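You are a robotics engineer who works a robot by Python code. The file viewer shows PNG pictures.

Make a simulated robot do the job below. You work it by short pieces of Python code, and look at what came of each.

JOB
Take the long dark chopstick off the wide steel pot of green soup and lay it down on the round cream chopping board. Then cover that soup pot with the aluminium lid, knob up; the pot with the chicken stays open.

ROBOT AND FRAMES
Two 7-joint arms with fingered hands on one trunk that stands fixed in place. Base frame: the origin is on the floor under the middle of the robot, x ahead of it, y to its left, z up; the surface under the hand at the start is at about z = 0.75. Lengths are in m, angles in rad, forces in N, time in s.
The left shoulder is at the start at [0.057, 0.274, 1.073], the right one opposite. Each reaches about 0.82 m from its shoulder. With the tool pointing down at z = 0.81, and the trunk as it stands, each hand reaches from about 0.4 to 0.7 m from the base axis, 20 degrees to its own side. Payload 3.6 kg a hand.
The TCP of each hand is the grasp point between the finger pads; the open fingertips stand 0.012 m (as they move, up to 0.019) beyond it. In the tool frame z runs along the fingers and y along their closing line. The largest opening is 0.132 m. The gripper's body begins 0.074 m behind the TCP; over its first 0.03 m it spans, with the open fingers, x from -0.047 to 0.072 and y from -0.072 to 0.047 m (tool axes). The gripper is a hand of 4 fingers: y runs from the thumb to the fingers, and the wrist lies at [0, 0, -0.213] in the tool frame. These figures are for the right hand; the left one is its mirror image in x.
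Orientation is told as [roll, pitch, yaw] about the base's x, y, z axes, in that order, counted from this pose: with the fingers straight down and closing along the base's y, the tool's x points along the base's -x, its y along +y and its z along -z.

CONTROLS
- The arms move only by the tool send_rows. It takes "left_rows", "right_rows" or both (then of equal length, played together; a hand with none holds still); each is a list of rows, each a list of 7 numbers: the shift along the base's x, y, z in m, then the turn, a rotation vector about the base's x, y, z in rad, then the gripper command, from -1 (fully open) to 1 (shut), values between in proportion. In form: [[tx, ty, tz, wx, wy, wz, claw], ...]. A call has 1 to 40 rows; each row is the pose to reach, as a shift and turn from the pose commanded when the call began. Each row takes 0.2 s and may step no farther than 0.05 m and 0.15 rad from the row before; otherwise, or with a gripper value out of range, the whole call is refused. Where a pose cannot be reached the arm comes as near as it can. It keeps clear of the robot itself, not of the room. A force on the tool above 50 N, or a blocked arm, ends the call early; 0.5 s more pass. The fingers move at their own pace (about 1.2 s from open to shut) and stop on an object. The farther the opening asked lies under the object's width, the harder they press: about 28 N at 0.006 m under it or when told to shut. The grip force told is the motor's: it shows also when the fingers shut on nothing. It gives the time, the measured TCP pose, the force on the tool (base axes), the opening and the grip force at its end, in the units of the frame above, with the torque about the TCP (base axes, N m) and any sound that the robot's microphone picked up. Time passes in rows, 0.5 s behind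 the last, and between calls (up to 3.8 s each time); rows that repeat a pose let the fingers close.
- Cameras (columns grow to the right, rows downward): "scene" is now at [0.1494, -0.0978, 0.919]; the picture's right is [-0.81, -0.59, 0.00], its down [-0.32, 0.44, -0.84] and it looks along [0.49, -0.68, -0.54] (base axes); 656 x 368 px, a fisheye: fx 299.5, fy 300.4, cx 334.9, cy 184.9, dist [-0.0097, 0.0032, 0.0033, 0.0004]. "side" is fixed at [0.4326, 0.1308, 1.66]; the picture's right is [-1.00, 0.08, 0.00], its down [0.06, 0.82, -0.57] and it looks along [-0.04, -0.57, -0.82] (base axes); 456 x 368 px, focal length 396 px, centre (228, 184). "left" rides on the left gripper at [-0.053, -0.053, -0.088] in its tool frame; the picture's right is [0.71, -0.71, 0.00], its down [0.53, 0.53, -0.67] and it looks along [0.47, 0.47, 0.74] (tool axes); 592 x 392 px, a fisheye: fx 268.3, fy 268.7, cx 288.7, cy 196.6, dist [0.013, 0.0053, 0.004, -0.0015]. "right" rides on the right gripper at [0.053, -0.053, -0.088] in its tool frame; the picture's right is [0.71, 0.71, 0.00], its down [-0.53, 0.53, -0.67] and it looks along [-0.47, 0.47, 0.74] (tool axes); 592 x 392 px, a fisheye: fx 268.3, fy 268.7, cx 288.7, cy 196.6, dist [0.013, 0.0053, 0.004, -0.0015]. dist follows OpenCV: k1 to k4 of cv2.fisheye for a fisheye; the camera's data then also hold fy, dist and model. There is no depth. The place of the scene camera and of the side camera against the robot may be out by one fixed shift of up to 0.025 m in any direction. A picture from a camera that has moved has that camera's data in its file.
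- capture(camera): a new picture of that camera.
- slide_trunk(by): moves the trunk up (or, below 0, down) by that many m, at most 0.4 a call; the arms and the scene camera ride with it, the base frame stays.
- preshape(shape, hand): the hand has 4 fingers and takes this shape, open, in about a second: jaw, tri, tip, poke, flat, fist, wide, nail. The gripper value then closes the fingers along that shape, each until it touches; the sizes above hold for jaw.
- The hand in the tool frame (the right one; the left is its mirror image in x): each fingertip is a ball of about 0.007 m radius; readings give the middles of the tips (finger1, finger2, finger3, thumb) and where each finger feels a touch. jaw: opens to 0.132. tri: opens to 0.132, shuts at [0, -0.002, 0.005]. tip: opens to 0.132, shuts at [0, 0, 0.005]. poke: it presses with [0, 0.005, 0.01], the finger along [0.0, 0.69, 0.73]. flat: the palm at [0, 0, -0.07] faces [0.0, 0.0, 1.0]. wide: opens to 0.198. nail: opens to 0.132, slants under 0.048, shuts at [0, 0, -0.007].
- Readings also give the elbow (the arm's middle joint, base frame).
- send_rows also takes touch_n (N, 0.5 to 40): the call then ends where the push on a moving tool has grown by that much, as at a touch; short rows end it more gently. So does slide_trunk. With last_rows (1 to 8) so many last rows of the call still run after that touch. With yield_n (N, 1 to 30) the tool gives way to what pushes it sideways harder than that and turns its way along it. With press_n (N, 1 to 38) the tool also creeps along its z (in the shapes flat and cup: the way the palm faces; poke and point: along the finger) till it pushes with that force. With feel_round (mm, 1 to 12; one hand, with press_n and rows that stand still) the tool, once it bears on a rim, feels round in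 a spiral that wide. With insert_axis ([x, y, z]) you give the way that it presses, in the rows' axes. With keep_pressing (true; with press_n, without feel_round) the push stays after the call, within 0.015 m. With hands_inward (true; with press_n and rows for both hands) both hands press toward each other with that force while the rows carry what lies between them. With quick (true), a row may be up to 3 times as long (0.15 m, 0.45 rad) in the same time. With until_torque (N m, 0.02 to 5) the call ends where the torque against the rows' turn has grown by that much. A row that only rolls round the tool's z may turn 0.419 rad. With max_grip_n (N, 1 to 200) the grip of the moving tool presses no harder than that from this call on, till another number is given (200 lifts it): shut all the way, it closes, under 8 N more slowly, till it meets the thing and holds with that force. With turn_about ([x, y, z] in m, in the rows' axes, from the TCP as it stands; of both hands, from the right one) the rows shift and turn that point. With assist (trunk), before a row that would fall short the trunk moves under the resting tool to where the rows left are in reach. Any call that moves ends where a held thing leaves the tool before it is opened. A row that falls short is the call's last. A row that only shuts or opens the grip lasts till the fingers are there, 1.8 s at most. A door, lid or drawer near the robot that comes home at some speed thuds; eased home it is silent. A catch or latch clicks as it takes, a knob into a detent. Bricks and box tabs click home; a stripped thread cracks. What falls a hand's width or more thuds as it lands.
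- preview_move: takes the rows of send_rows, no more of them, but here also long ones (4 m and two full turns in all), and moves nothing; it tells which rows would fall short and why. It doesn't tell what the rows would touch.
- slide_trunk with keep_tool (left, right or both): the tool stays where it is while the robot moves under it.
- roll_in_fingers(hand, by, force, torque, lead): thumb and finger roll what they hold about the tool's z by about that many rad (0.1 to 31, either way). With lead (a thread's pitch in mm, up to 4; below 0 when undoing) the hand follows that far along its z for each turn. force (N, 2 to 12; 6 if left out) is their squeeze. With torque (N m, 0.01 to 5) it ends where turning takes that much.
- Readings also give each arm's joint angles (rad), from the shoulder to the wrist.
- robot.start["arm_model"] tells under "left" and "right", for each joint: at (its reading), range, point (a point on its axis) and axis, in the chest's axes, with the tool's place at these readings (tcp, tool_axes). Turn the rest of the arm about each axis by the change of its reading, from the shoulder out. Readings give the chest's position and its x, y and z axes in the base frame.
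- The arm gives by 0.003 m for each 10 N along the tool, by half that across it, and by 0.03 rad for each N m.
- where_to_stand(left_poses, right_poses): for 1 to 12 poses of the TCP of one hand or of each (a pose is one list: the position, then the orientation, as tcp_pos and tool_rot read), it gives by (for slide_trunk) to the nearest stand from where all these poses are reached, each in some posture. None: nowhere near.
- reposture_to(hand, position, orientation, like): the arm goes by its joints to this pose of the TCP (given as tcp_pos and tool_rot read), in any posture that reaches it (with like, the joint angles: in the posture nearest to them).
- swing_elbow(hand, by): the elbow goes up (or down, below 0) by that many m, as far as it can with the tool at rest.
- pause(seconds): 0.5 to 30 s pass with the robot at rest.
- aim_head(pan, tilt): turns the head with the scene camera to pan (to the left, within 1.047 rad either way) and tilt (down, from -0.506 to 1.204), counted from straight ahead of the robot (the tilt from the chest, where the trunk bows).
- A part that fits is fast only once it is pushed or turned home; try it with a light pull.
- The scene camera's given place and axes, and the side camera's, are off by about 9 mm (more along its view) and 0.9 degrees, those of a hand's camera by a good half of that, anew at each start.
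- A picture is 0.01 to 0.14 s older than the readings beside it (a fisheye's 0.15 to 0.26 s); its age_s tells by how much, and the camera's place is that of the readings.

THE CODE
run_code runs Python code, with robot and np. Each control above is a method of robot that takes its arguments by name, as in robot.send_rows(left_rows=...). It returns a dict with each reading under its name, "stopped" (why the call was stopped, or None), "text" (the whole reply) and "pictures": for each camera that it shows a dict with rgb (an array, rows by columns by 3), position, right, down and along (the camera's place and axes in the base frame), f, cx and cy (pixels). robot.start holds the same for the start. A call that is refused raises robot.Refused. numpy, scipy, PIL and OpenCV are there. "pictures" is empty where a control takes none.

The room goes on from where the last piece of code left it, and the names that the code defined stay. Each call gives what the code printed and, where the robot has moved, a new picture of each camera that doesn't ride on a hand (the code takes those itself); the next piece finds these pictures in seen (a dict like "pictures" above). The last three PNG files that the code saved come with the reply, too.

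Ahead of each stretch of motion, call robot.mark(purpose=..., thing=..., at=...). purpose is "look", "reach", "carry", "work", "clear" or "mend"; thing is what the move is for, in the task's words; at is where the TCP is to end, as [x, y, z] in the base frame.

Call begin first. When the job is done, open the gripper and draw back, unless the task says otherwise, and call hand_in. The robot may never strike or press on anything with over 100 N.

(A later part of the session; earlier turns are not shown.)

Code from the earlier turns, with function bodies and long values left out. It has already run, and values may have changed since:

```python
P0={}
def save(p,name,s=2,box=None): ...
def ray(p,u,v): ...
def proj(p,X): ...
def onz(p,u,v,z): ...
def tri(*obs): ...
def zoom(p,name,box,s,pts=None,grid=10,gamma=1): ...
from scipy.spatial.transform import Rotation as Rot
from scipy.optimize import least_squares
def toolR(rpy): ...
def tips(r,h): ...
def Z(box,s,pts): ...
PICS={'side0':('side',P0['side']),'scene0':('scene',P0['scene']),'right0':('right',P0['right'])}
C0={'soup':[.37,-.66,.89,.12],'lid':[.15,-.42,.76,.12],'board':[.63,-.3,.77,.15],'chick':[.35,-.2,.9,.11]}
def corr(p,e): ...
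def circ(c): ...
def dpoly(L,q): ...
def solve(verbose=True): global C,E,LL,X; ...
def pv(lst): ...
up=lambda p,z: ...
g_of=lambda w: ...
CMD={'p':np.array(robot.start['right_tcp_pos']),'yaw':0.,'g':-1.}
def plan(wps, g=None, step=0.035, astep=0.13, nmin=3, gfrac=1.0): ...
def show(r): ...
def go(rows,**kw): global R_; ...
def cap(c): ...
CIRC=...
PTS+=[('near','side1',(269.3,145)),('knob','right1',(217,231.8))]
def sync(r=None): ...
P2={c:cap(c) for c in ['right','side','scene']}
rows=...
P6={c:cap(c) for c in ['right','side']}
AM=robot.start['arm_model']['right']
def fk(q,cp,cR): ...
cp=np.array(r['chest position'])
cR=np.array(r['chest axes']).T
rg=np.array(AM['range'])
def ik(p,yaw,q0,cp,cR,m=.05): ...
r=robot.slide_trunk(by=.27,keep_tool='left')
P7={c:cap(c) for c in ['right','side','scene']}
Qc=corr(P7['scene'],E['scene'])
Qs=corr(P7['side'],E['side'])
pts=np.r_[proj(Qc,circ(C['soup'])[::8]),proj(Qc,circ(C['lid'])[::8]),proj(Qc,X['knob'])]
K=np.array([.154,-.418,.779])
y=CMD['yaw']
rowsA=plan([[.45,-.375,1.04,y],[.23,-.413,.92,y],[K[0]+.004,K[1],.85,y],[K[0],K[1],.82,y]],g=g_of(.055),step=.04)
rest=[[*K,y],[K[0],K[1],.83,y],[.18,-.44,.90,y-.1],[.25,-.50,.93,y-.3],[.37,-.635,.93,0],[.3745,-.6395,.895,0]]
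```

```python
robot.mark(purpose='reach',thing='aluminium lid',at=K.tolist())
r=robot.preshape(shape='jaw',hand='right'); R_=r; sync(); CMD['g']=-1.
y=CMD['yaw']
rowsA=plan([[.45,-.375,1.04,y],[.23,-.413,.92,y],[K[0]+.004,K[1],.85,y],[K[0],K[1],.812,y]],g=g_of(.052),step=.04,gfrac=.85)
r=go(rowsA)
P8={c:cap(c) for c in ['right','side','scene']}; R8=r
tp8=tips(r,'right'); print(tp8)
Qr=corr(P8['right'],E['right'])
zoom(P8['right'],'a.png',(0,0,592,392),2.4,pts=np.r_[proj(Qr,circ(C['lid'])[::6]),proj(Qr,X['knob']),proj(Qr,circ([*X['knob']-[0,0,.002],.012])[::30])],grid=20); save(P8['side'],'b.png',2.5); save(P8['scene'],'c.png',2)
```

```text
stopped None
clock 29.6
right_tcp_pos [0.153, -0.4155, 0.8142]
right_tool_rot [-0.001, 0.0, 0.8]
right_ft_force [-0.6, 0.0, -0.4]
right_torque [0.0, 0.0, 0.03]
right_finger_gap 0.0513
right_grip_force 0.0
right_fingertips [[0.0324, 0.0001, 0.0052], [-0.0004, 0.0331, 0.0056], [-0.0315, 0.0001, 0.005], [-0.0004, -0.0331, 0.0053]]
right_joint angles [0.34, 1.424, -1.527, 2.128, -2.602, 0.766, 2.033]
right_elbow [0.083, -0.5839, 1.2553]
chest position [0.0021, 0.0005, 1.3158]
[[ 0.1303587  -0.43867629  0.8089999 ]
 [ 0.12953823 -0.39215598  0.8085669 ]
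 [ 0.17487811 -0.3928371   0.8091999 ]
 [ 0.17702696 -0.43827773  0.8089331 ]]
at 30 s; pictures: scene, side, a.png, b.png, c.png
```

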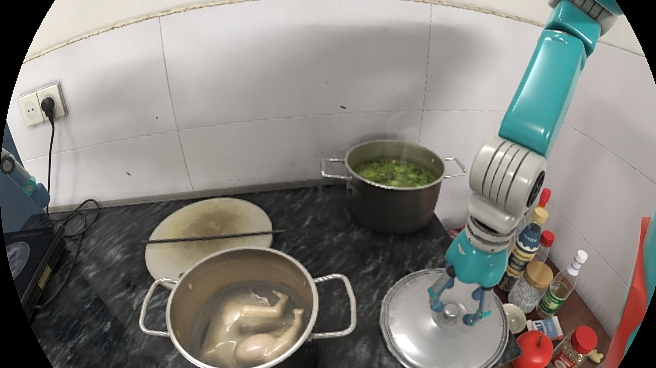

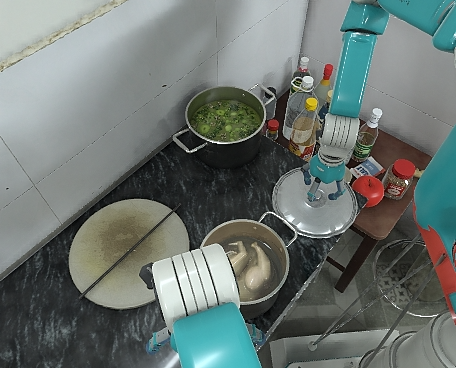

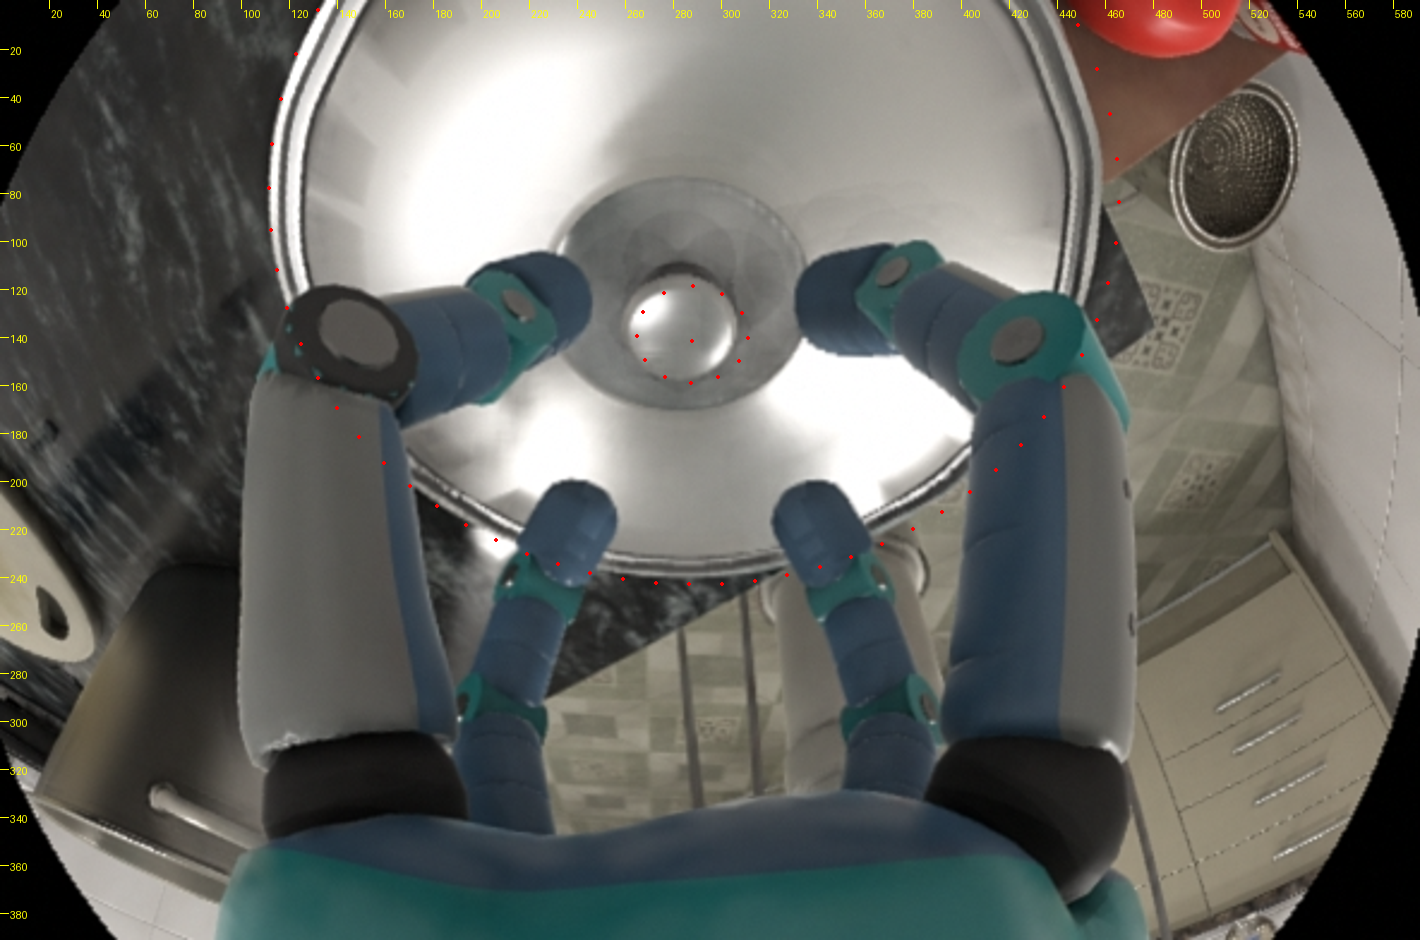

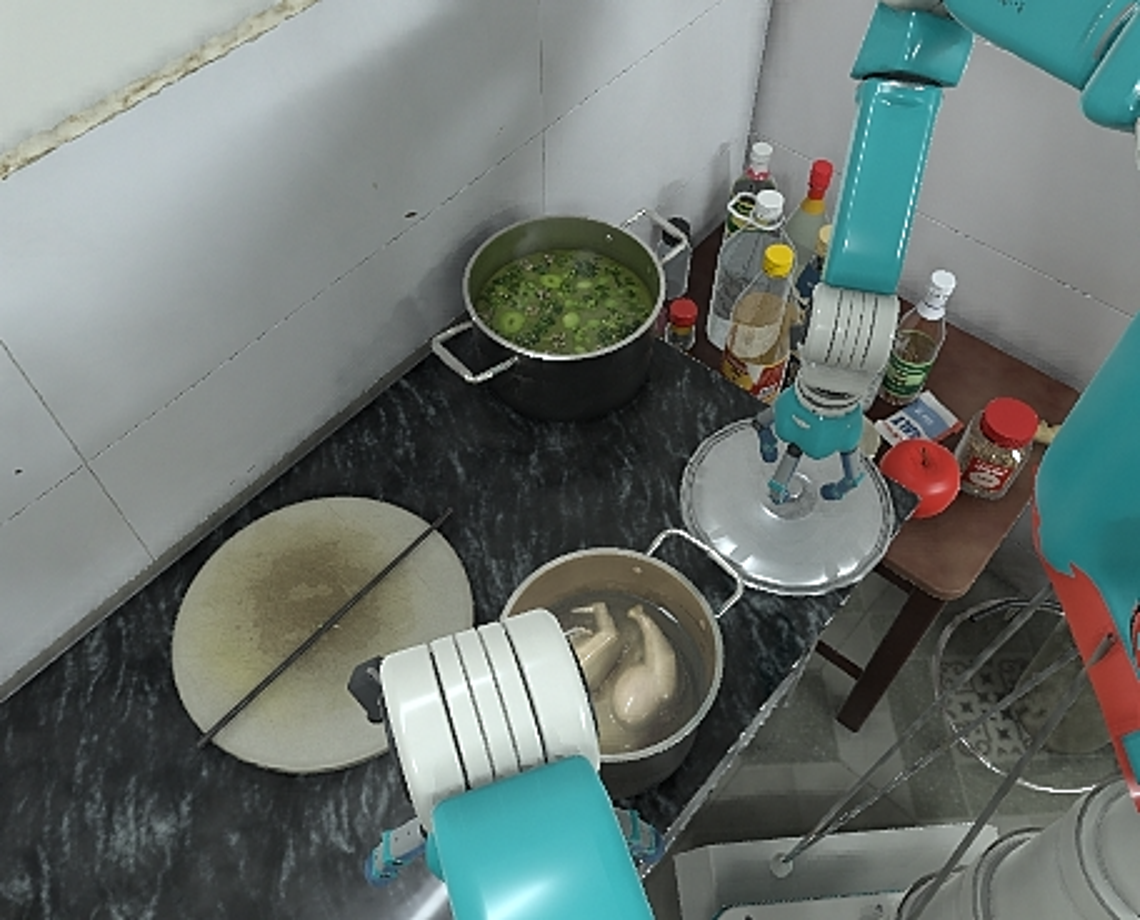

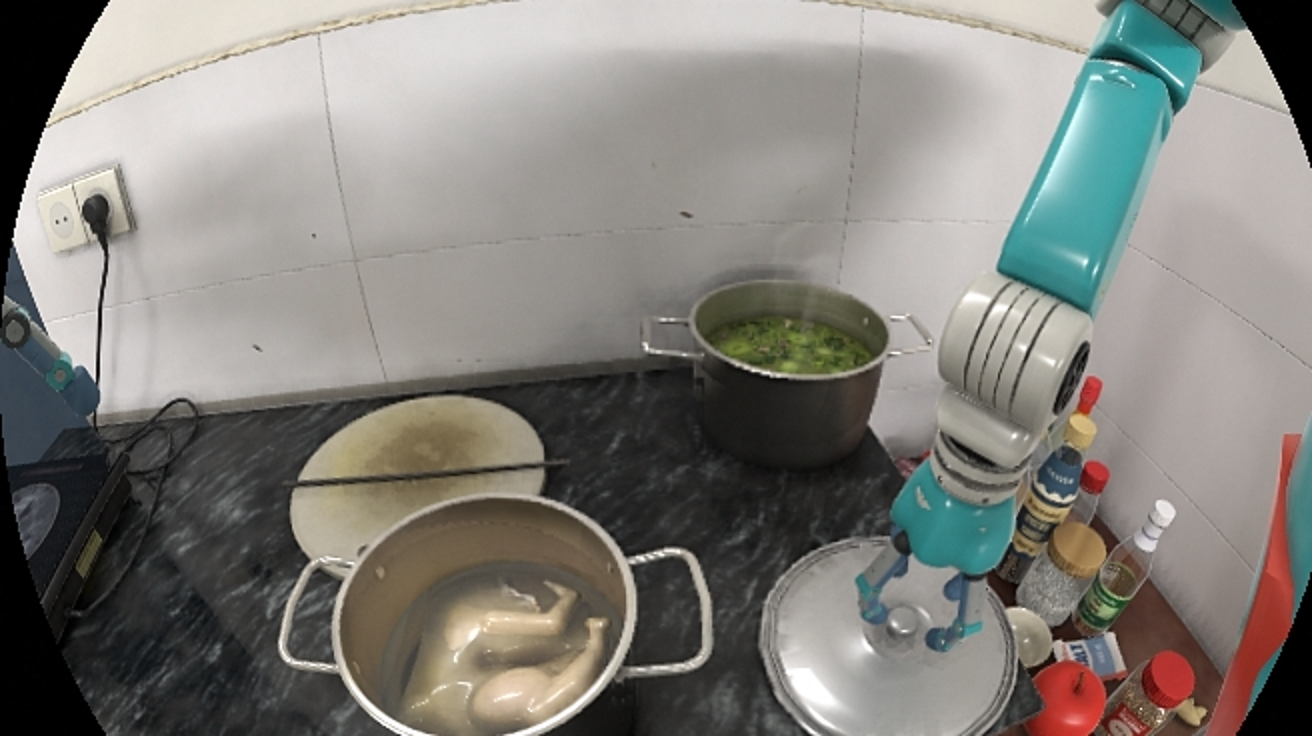

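```python
PICS['right8']=('right',P8['right']); PICS['scene7']=('scene',P7['scene']); PICS['right2']=('right',P2['right'])
C0.update({k:list(v) for k,v in C.items()}); C0['recess']=[.154,-.418,.768,.027]; C0['kring']=[.154,-.418,.777,.012]
CIRC+=[('lid','right8',Z((0,0),2.4,[(305,15),(280,90),(269,180),(275,265),(430,505),(490,542),(620,573),(690,579),(760,574),(900,528),(960,483),(1095,260),(1103,180),(1090,100),(1065,20)])),
('recess','right8',Z((0,0),2.4,[(556,245),(600,198),(680,176),(760,198),(803,258),(785,360),(740,398),(680,410),(620,398),(570,355)])),
('recess','scene7',Z((370,255),8,[(490,465),(630,343),(778,470),(645,600),(530,560),(735,385)])),
('recess','scene0',Z((480,130),18,[(45,480),(1022,780),(780,882),(450,790),(180,660)])),
('kring','right8',Z((0,0),2.4,[(627,328),(737,328),(682,381),(682,274),(643,366),(721,366)])),
('kring','scene0',Z((480,130),18,[(398,365),(795,500),(480,480),(640,535)])),
('kring','scene7',Z((370,255),8,[(590,440),(713,450),(650,503)])),
('soup','scene7',Z((310,120),8,[(280,320),(315,245),(405,187),(520,163),(640,158),(780,174),(920,218),(1030,283),(1092,380),(1070,462),(970,528),(860,553),(730,556),(600,541),(470,502),(350,435)])),
('lid','scene7',Z((370,255),8,[(76,520),(90,390),(145,285),(275,165),(420,107),(560,95),(700,115),(820,163),(975,275),(1050,370),(1105,510),(1110,640),(1060,785),(970,890),(135,715),(230,835)]))]
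PTS+=[('knob','scene7',(451.2,308.3))]
solve(False)
Qr=corr(P8['right'],E['right']); Qc=corr(P0['scene'],E['scene'])
# knob base height from scene0: near base point
for uv in Z((480,130),18,[(560,735),(470,680)]):
    o,d=ray(Qc,*uv)
    for rr in (.008,.009,.010):
        ts=np.linspace(.25,.4,1500); Pp=o+ts[:,None]*d; i=np.argmax(np.linalg.norm(Pp[:,:2]-C['kring'][:2],axis=1)<rr); print(rr,Pp[i].round(4))
o,d=ray(Qr,682/2.4-.5,262/2.4-.5)
for z in (.76,.763,.766,.769): q=o+d*(z-o[2])/d[2]; print(z,np.linalg.norm(q[:2]-C['kring'][:2]))
```

```text
side [-0.0012  0.009   0.0142 -0.0014  0.0059  0.0038] +- [0.0032 0.0034 0.003  0.0039 0.0032 0.0033]
scene [-0.005   0.005   0.0293 -0.0041  0.0157  0.0174] +- [0.0018 0.002  0.0015 0.0015 0.0035 0.0025]
right [ 0.0024  0.0036  0.0038  0.0043 -0.0027  0.0002] +- [0.0011 0.0018 0.0017 0.0021 0.0027 0.0032]
soup [ 0.3737 -0.6406  0.8733  0.1115] +- [0.0006 0.0006 0.0022 0.0004]
lid [ 0.1549 -0.4174  0.7545  0.1134] +- [0.0007 0.0009 0.0022 0.0003]
board [ 0.6347 -0.3119  0.7623  0.1455] +- [0.0018 0.0013 0.003  0.0008]
chick [ 0.3709 -0.2092  0.8811  0.095 ] +- [0.0012 0.0008 0.0022 0.0004]
recess [ 0.1554 -0.4185  0.7658  0.0308] +- [0.0008 0.0009 0.0023 0.0002]
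kring [ 0.1544 -0.4173  0.7769  0.0127] +- [0.0008 0.001  0.0023 0.0003]
far [ 0.3346 -0.8324  0.8772] +- [0.0013 0.004  0.0029]
knob [ 0.1548 -0.4176  0.78  ] +- [0.0009 0.0014 0.0023]
near [ 0.2735 -0.5104  0.8795] +- [0.0008 0.0026 0.0024]
0.008 [ 0.152  -0.4097  0.762 ]
0.009 [ 0.1521 -0.4086  0.7625]
0.01 [ 0.1521 -0.4076  0.7629]
0.008 [ 0.1582 -0.4103  0.7632]
0.009 [ 0.1582 -0.4092  0.7637]
0.01 [ 0.1583 -0.4081  0.7642]
0.76 0.009077556825317724
0.763 0.010341121584463509
0.766 0.011605327521474177
0.769 0.012869985690938357
at 30 s; pictures: none, as the robot has not moved
```

```python
sync()
K=np.array([.1546,-.4174,.7785]); d=K-CMD['p']
g=g_of(.042)
rows=[[d[0]*a,d[1]*a,d[2]*b,0,0,0,gg] for a,b,gg in ((.5,.2,g_of(.048)),(1,.5,g_of(.044)),(1,.75,g),(1,.9,g),(1,1,g))]
rows+=[[*d,0,0,0,1.]]*2
r=go(rows,touch_n=3,last_rows=2,max_grip_n=25)
print(r.get('right_mean force'))
P9={c:cap(c) for c in ['right','side','scene']}; R9=r
save(P9['right'],'a.png',2.4); zoom(P9['scene'],'b.png',(370,230,520,368),7)
```

```text
stopped None
clock 32.8
right_tcp_pos [0.1542, -0.4204, 0.7769]
right_tool_rot [-0.001, 0.0, 0.8]
right_ft_force [0.8, 0.4, 2.8]
right_torque [0.02, -0.03, -0.02]
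right_finger_gap 0.0218
right_grip_force 0.1
right_fingertips [[0.0197, 0.0002, 0.0055], [0.0002, 0.0194, 0.0054], [-0.0192, -0.0004, 0.0046], [0.0004, -0.0171, 0.0057]]
right_joint angles [0.304, 1.332, -1.52, 1.986, -2.616, 0.717, 2.011]
right_elbow [0.0851, -0.5725, 1.228]
chest position [0.0021, 0.0007, 1.3158]
right_touch [None, None, [-0.0162, -0.0001, 0.0115], [0.0003, -0.0177, 0.0121]]
a touch in row 5; it went on from row 6 
None
at 33 s; pictures: scene, side, a.png, b.png
```

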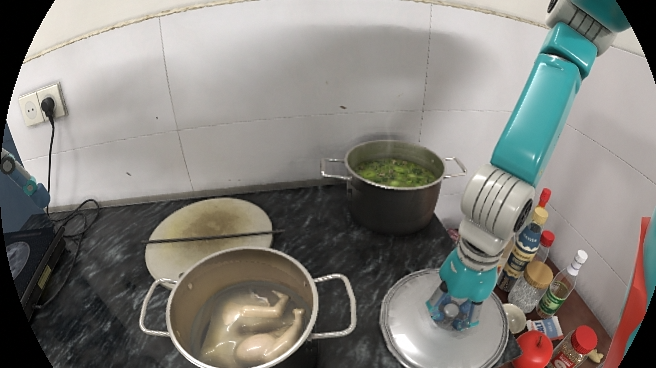

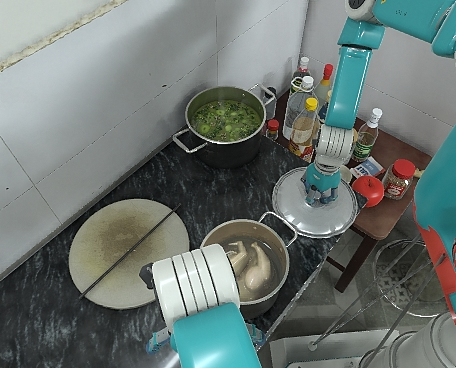

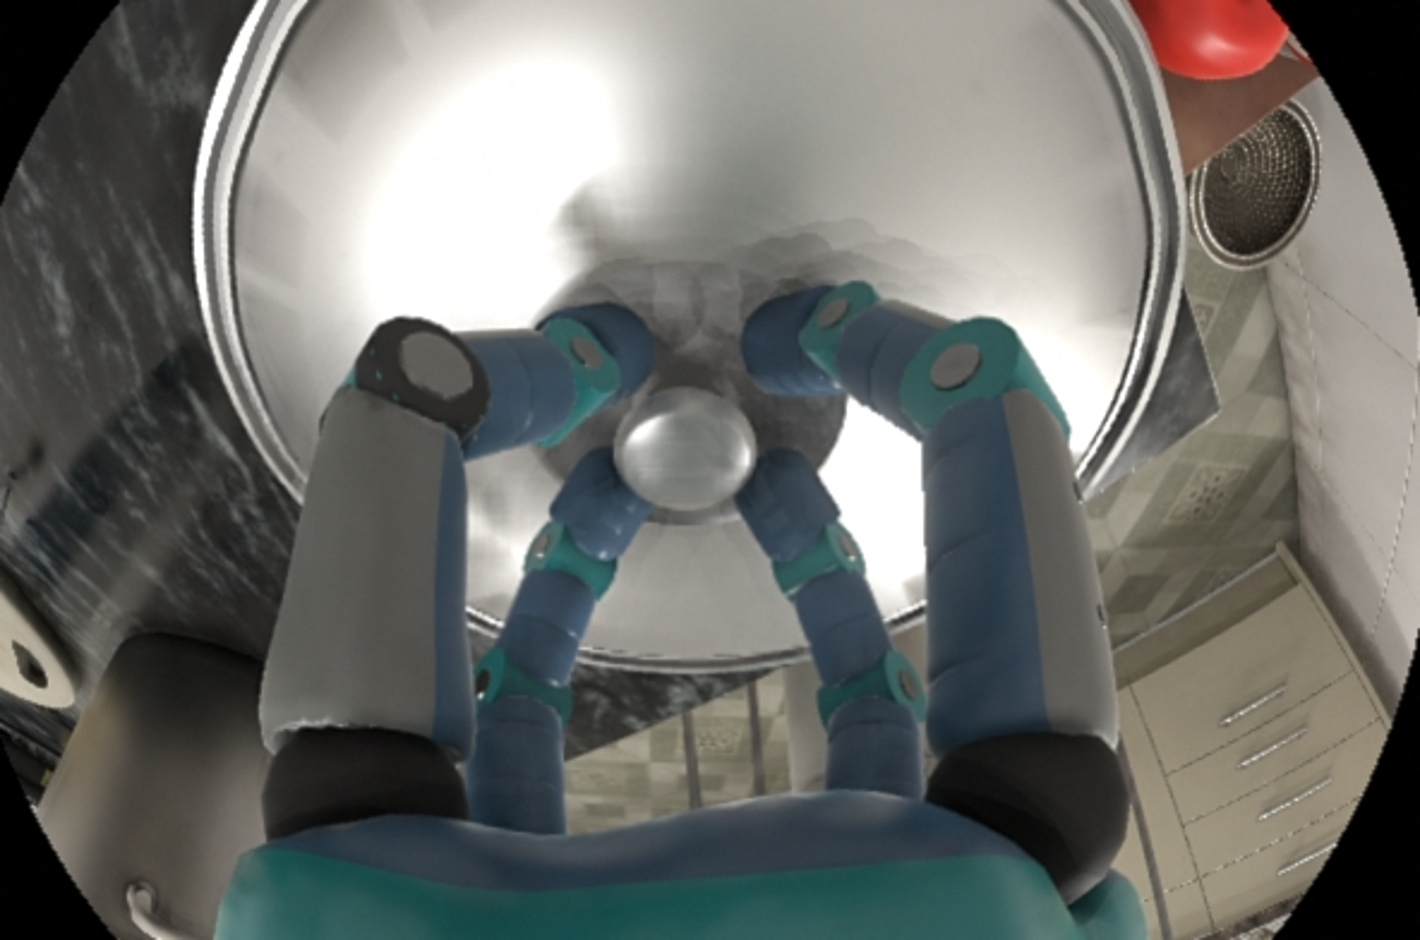

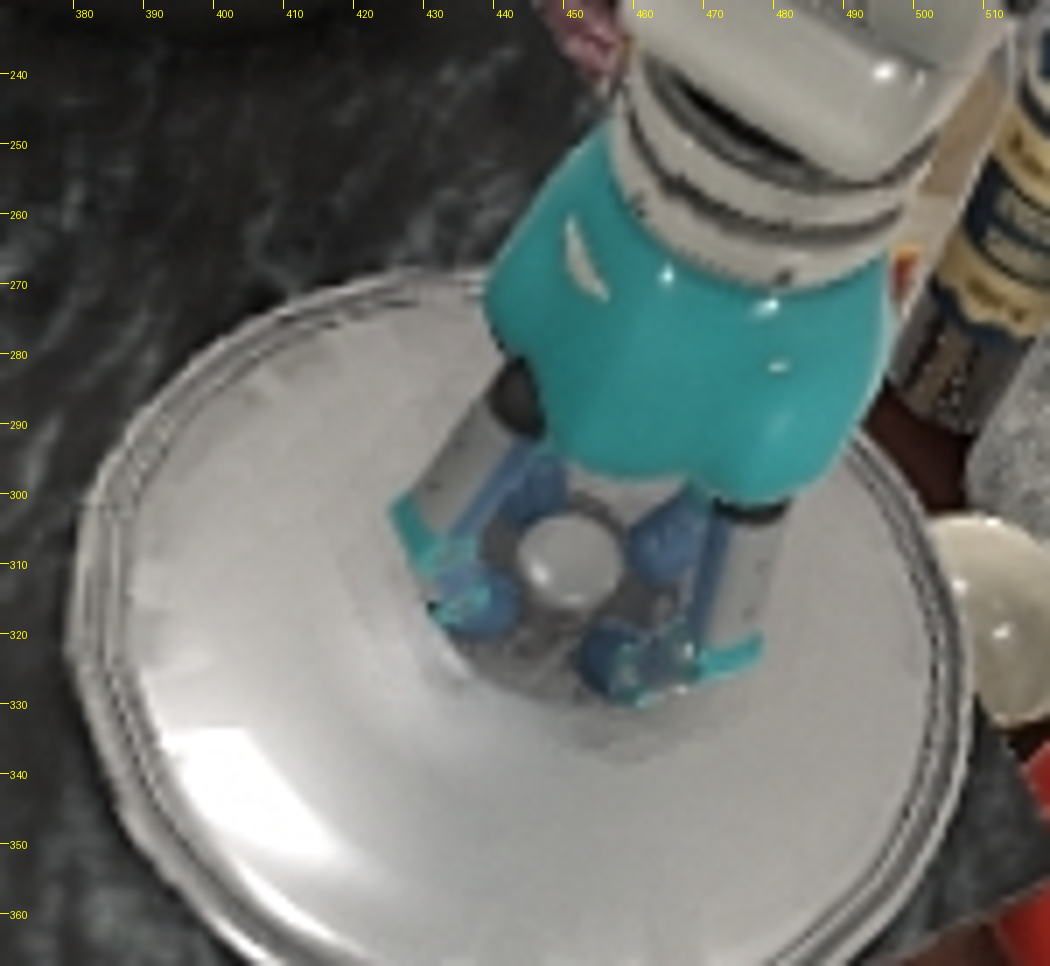

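```python
r=robot.capture(camera='right'); print(r['text']); p=r['pictures']['right']; save(p,'a.png',2.4)
```

```text
taken
at 33 s; pictures: a.png
```

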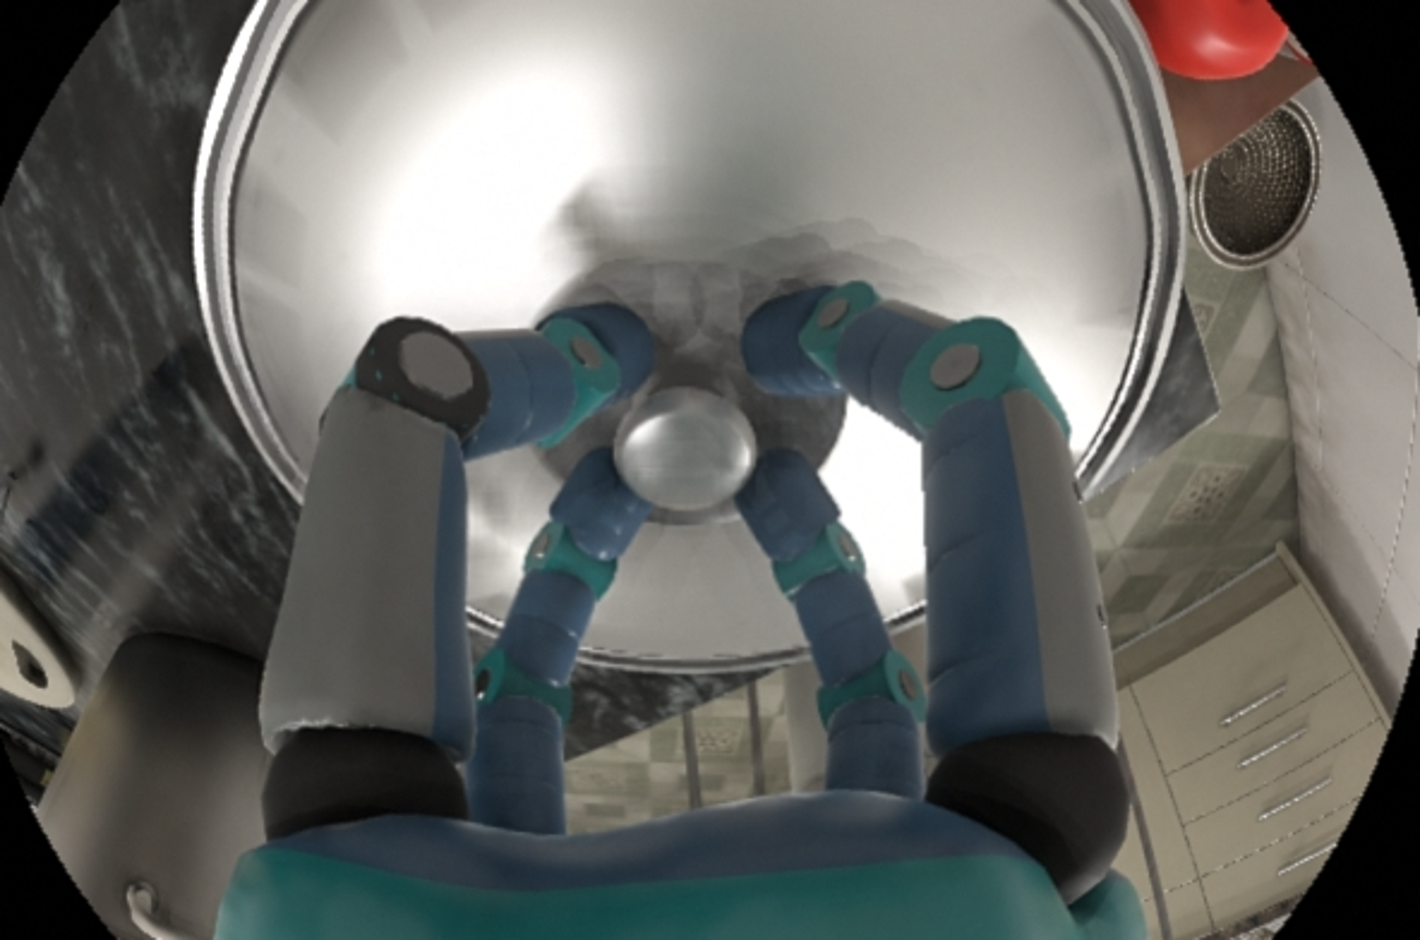

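```python
sync(); CMD['g']=1.
r=go([[0,.001,.001,0,0,0,1.]]*3)
print(r.get('right_mean force'))
P9={c:cap(c) for c in ['right','side','scene']}; R9=r
save(P9['right'],'a.png',2.4)
```

```text
stopped None
clock 33.9
right_tcp_pos [0.1546, -0.42, 0.7764]
right_tool_rot [-0.001, -0.001, 0.8]
right_ft_force [-0.2, 0.5, -0.8]
right_torque [-0.02, -0.01, -0.03]
right_finger_gap 0.0164
right_grip_force 23.4
right_fingertips [[0.0121, 0.0001, 0.0041], [0.0006, 0.0131, 0.0047], [-0.0164, 0.0004, 0.0038], [0.0001, -0.0123, 0.0042]]
right_joint angles [0.305, 1.328, -1.518, 1.984, -2.615, 0.717, 2.011]
right_elbow [0.0851, -0.5725, 1.228]
chest position [0.0021, 0.0005, 1.3157]
right_touch [[0.0076, 0.0007, 0.0022], [-0.0004, 0.0116, 0.0057], [-0.0126, 0.0001, 0.0056], [-0.0003, -0.0113, 0.0055]]
[-0.37, 0.29, 0.27]
at 34 s; pictures: scene, side, a.png
```

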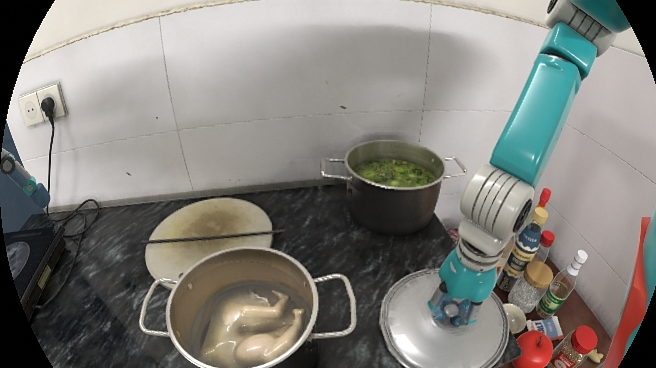

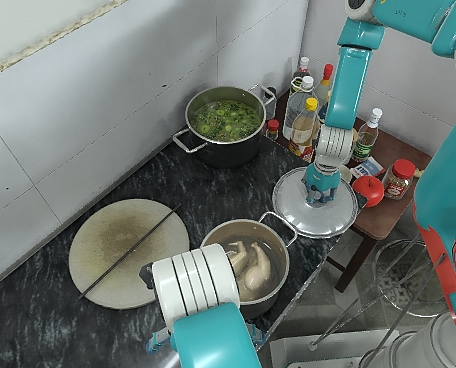

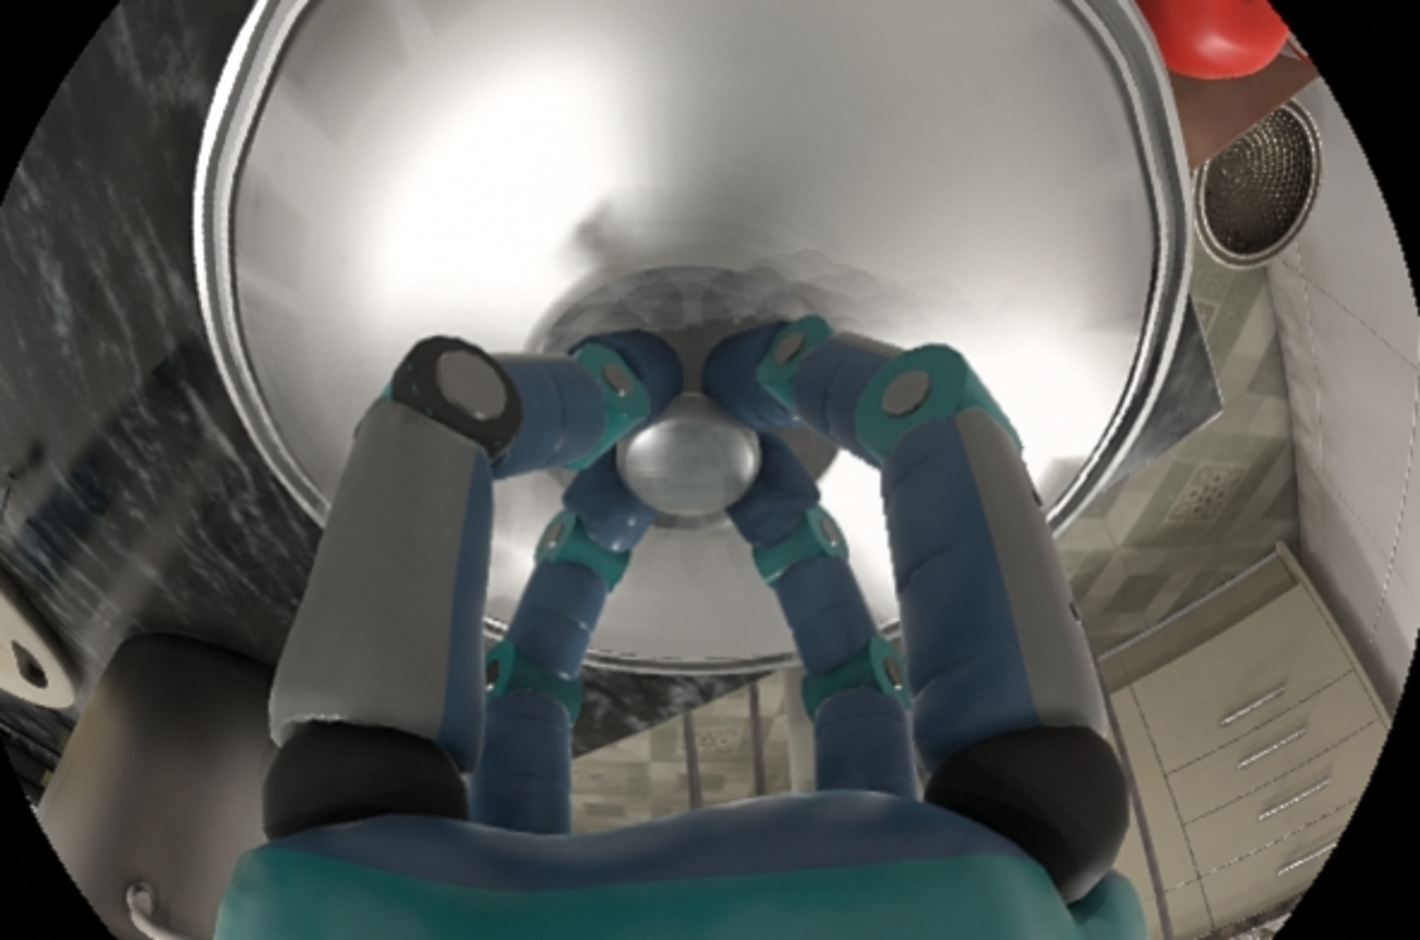

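```python
sync(); p=CMD['p'].copy(); y=CMD['yaw']
robot.mark(purpose='carry',thing='aluminium lid',at=[.372,-.640,.898])
rows=plan([[p[0],p[1]-.001,.82,y],[.172,-.44,.90,y-.08],[.215,-.483,.945,y-.22],[.33,-.597,.947,.22],[.371,-.639,.922,.1]],step=.028,astep=.08)
pr=robot.preview_move(right_rows=rows)['text']; print(len(rows),pr)
if 'every row is in reach' in pr:
    r=go(rows)
    P10={c:cap(c) for c in ['right','side','scene']}; R10=r
    Qr=corr(P10['right'],E['right']); Qc=corr(P10['scene'],E['scene']); Qs=corr(P10['side'],E['side'])
    zoom(P10['right'],'a.png',(0,0,592,392),2.4,pts=proj(Qr,circ(C['soup'])[::6]),grid=20)
    zoom(P10['scene'],'b.png',(310,95,480,240),8,pts=proj(Qc,circ(C['soup'])[::8]))
    zoom(P10['side'],'c.png',(160,50,300,180),8,pts=proj(Qs,circ(C['soup'])[::8]))
```

```text
18 every row is in reach
right fingertips at the last pose, as now bent (base frame): [[0.359, -0.64, 0.918], [0.37, -0.625, 0.918], [0.387, -0.637, 0.918], [0.372, -0.651, 0.918]]
stopped None
clock 38.1
right_tcp_pos [0.3713, -0.6375, 0.9218]
right_tool_rot [0.004, -0.002, 0.094]
right_ft_force [0.9, -0.5, -1.3]
right_torque [-0.02, 0.0, 0.01]
right_finger_gap 0.0165
right_grip_force 25.2
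right_fingertips [[0.0113, -0.0002, 0.0036], [0.0006, 0.0131, 0.0047], [-0.0157, -0.0004, 0.0044], [0.0001, -0.0123, 0.0042]]
right_joint angles [0.693, 1.449, -1.297, 1.216, -1.349, 0.96, 1.326]
right_elbow [0.1365, -0.5746, 1.2963]
chest position [0.0013, 0.0003, 1.319]
right_touch [[0.0072, -0.0006, 0.0027], [-0.0003, 0.0114, 0.0044], [-0.0126, 0.0, 0.0055], [0.0009, -0.0115, 0.0053]]
at 38 s; pictures: scene, side, a.png, b.png, c.png
```

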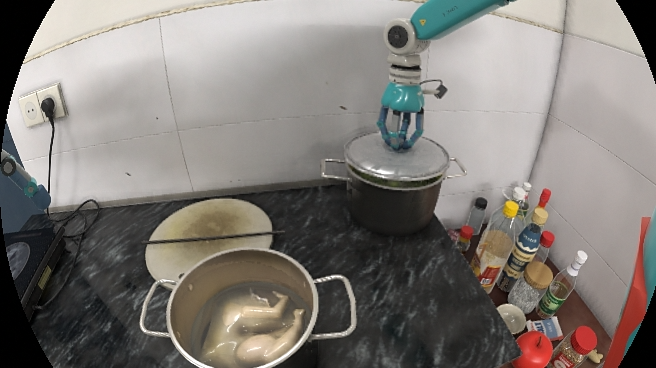

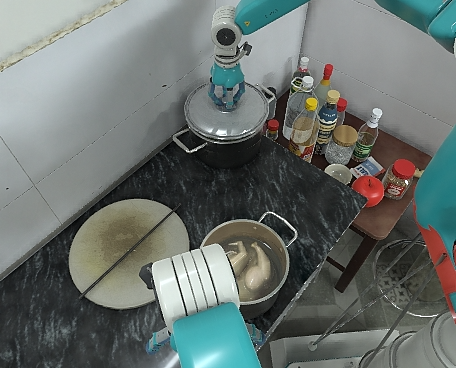

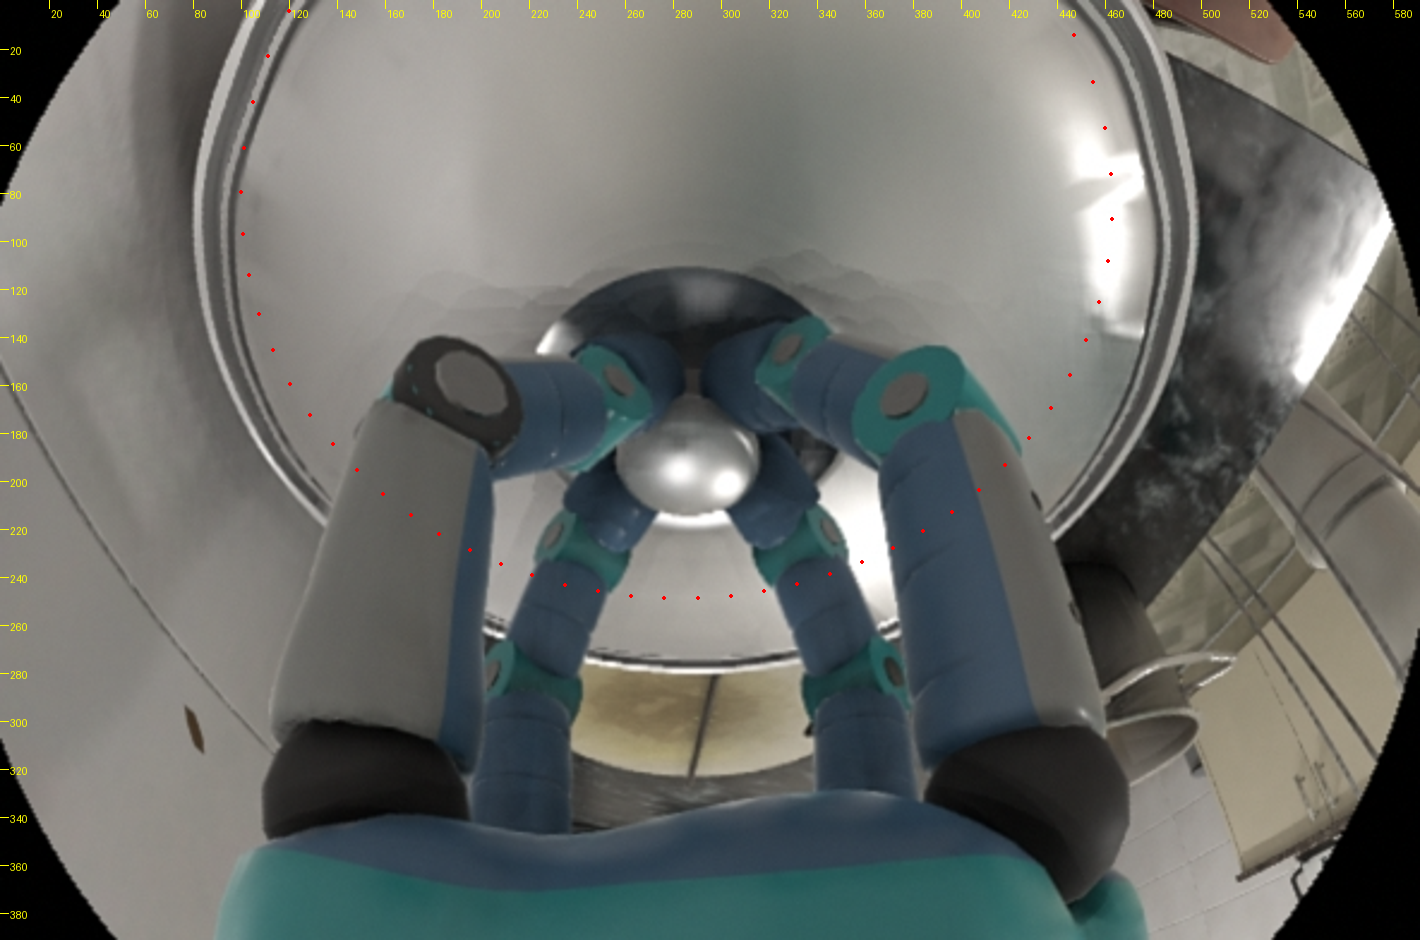

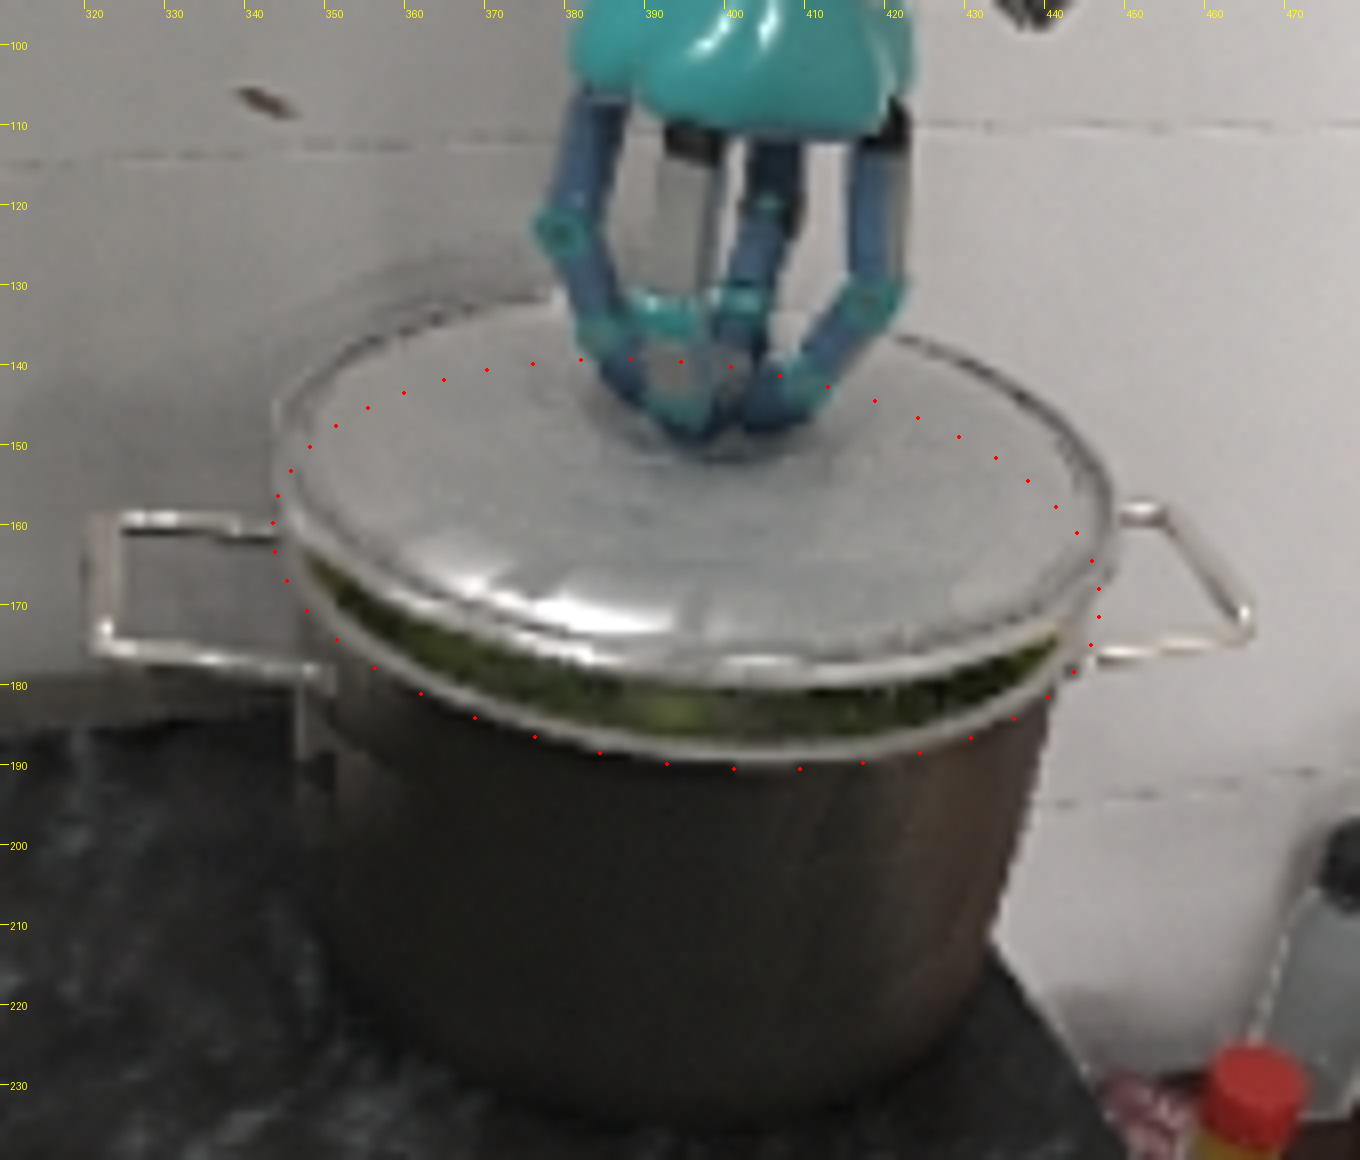

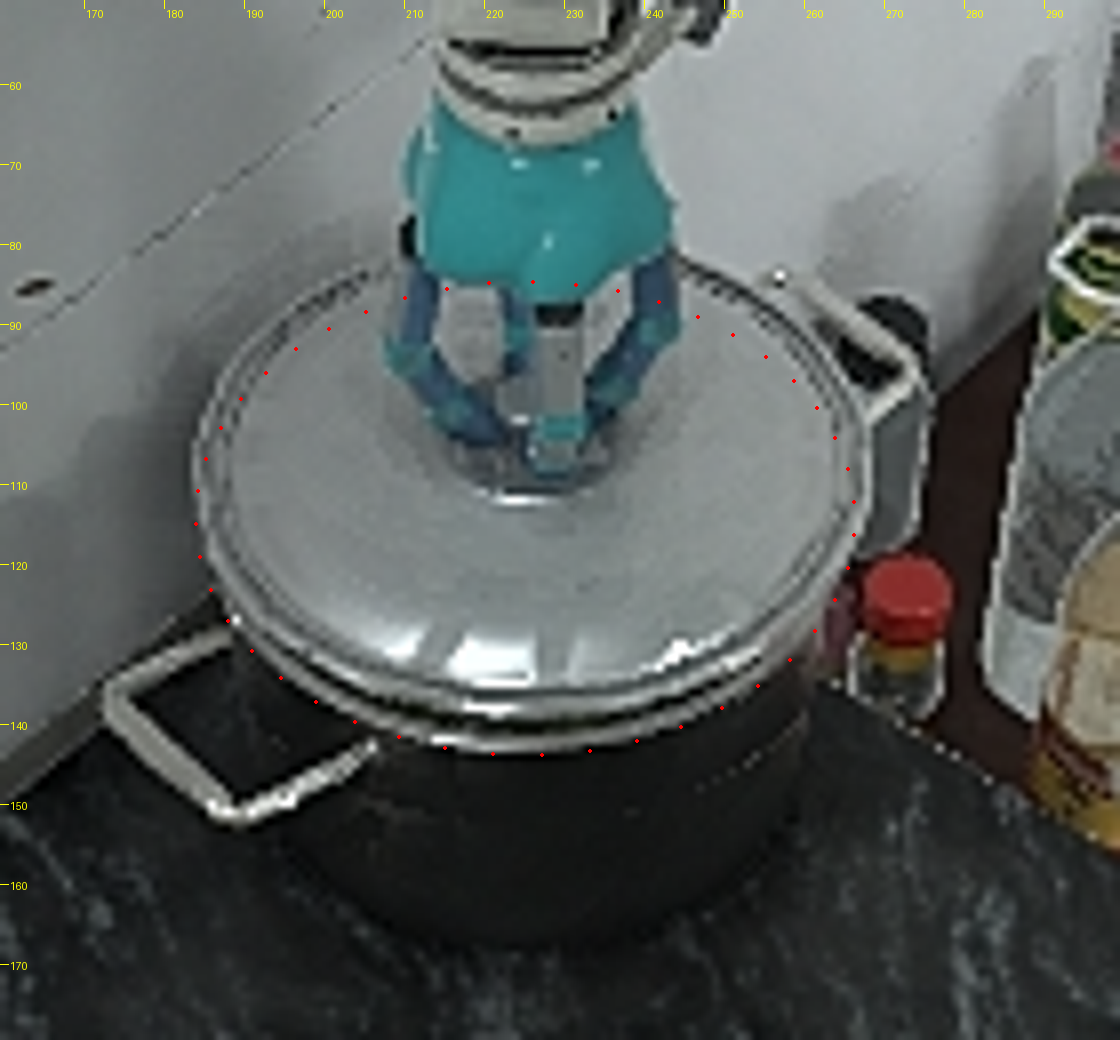

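```python
def fitc(obs,c0):
    f=lambda c:np.concatenate([dpoly(proj(q,circ(c)),u) for q,u in obs])
    s=least_squares(f,c0,x_scale=.01); return s.x.round(4),np.sqrt((s.fun**2).mean()).round(2)
lidS=Z((310,95),8,[(272,430),(290,385),(350,338),(440,305),(540,288),(900,330),(1000,370),(1075,430),(1118,510),(1105,580),(1040,635),(940,672),(820,687),(700,689),(560,672),(440,632),(340,572),(280,505)])
lidD=Z((160,50),8,[(192,470),(205,410),(255,340),(320,287),(370,262),(700,258),(770,300),(835,365),(868,440),(870,505),(845,575),(790,635),(700,690),(600,714),(500,718),(400,700),(300,655),(225,580)])
lidR=Z((0,0),2.4,[(243,10),(207,110),(193,230),(208,360),(255,455),(318,520),(600,668),(690,674),(790,666),(1075,520),(1140,440),(1185,330),(1198,220),(1180,100),(1145,10)])
print('lid',fitc([(Qc,lidS),(Qs,lidD)],[.374,-.638,.9,.113]))
print('lid+hand',fitc([(Qc,lidS),(Qs,lidD),(Qr,lidR)],[.374,-.638,.9,.113]))
print('lid hand only',fitc([(Qr,lidR)],[.374,-.638,.9,.113]))
ob=[(corr(PICS[k][1],E[PICS[k][0]]),u) for n,k,u in CIRC if n=='soup' and k in('side0','side1','scene7')]
print('pot',fitc(ob,C['soup']),C['soup'])
```

```text
lid (array([ 0.3716, -0.634 ,  0.8996,  0.1127]), np.float64(0.41))
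lid+hand (array([ 0.3718, -0.6338,  0.9006,  0.1134]), np.float64(0.72))
lid hand only (array([ 0.3274, -0.6868,  1.0035,  0.006 ]), np.float64(1.03))
pot (array([ 0.3744, -0.6407,  0.8728,  0.11  ]), np.float64(0.38)) [ 0.37366354 -0.64061396  0.87328514  0.11147471]
at 38 s; pictures: none, as the robot has not moved
```

```python
sync()
dx,dy=.002,-.0058
rows=[[dx*a,dy*a,-z,0,0,0,1.] for a,z in [(.5,.003),(1,.007),(1,.012),(1,.016)]+[(1,z) for z in np.arange(.018,.035,.002)]]
r=go(rows,touch_n=3)
P11={c:cap(c) for c in ['right','side','scene']}; R11=r
Qr=corr(P11['right'],E['right']); Qc=corr(P11['scene'],E['scene']); Qs=corr(P11['side'],E['side'])
save(P11['right'],'a.png',2.4)
zoom(P11['scene'],'b.png',(310,95,480,240),8)
zoom(P11['side'],'c.png',(160,50,300,180),8)
```

```text
STOP clock: 40.5
left_tcp_pos: [0.4521, -0.0026, 1.0731]
left_tool_rot: [0.0, 0.002, 0.0]
left_ft_force: [-0.5, 0.1, 0.1]
left_torque: [0.01, 0.02, 0.01]
left_finger_gap: 0.1318
left_grip_force: 0.0
left_shape: jaw
left_fingertips: [[-0.0729, -0.0003, 0.0054], [0.0, 0.0725, 0.0048], [0.0728, 0.0007, 0.0046], [0.0004, -0.0728, 0.0052]]
left_joint angles: [1.501, 0.342, -1.36, 1.381, -1.607, 1.471, -0.246]
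left_elbow: [0.3518, 0.268, 1.3198]
right_tcp_pos: [0.3736, -0.6448, 0.8999]
right_tool_rot: [0.0, -0.005, 0.096]
right_ft_force: [-0.2, 0.1, -0.7]
right_torque: [0.01, -0.09, -0.02]
right_finger_gap: 0.0167
right_grip_force: 24.8
right_shape: jaw
right_fingertips: [[0.0113, -0.0002, 0.0036], [0.0006, 0.0131, 0.0047], [-0.0157, -0.0004, 0.0044], [0.0001, -0.0123, 0.0042]]
right_touch: [[0.0077, 0.0, 0.0027], [-0.0001, 0.0111, 0.0046], [-0.0135, 0.0004, 0.0045], [-0.0007, -0.0115, 0.0055]]
right_joint angles: [0.672, 1.386, -1.293, 1.121, -1.337, 0.939, 1.274]
right_elbow: [0.1447, -0.5694, 1.2778]
right joints allow a turn about the tool's z of: [1.745, -4.189]
trunk travel left (down, up): [-0.595, 0.08]
chest position: [0.0013, 0.0005, 1.319]
chest axes: [[1.0, 0.0, -0.0024], [0.0, 1.0, 0.0], [0.0024, 0.0, 1.0]]
head pan, tilt: [-0.942, 0.572]
stopped in row 9 (right hand): the force on the tool changed by as much as was asked; the commanded pose now lies on the row's line, as far along as the tool got
stopped stopped in row 9 (right hand): the force on the tool changed by as much as was asked; the commanded pose now lies on the row's line, as far along as the tool got
clock 40.5
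right_tcp_pos [0.3736, -0.6448, 0.8999]
right_tool_rot [0.0, -0.005, 0.096]
right_ft_force [-0.2, 0.1, -0.7]
right_torque [0.01, -0.09, -0.02]
right_finger_gap 0.0167
right_grip_force 24.8
right_fingertips [[0.0113, -0.0002, 0.0036], [0.0006, 0.0131, 0.0047], [-0.0157, -0.0004, 0.0044], [0.0001, -0.0123, 0.0042]]
right_joint angles [0.672, 1.386, -1.293, 1.121, -1.337, 0.939, 1.274]
right_elbow [0.1447, -0.5694, 1.2778]
chest position [0.0013, 0.0005, 1.319]
right_touch [[0.0077, 0.0, 0.0027], [-0.0001, 0.0111, 0.0046], [-0.0135, 0.0004, 0.0045], [-0.0007, -0.0115, 0.0055]]
at 41 s; pictures: scene, side, a.png, b.png, c.png
```

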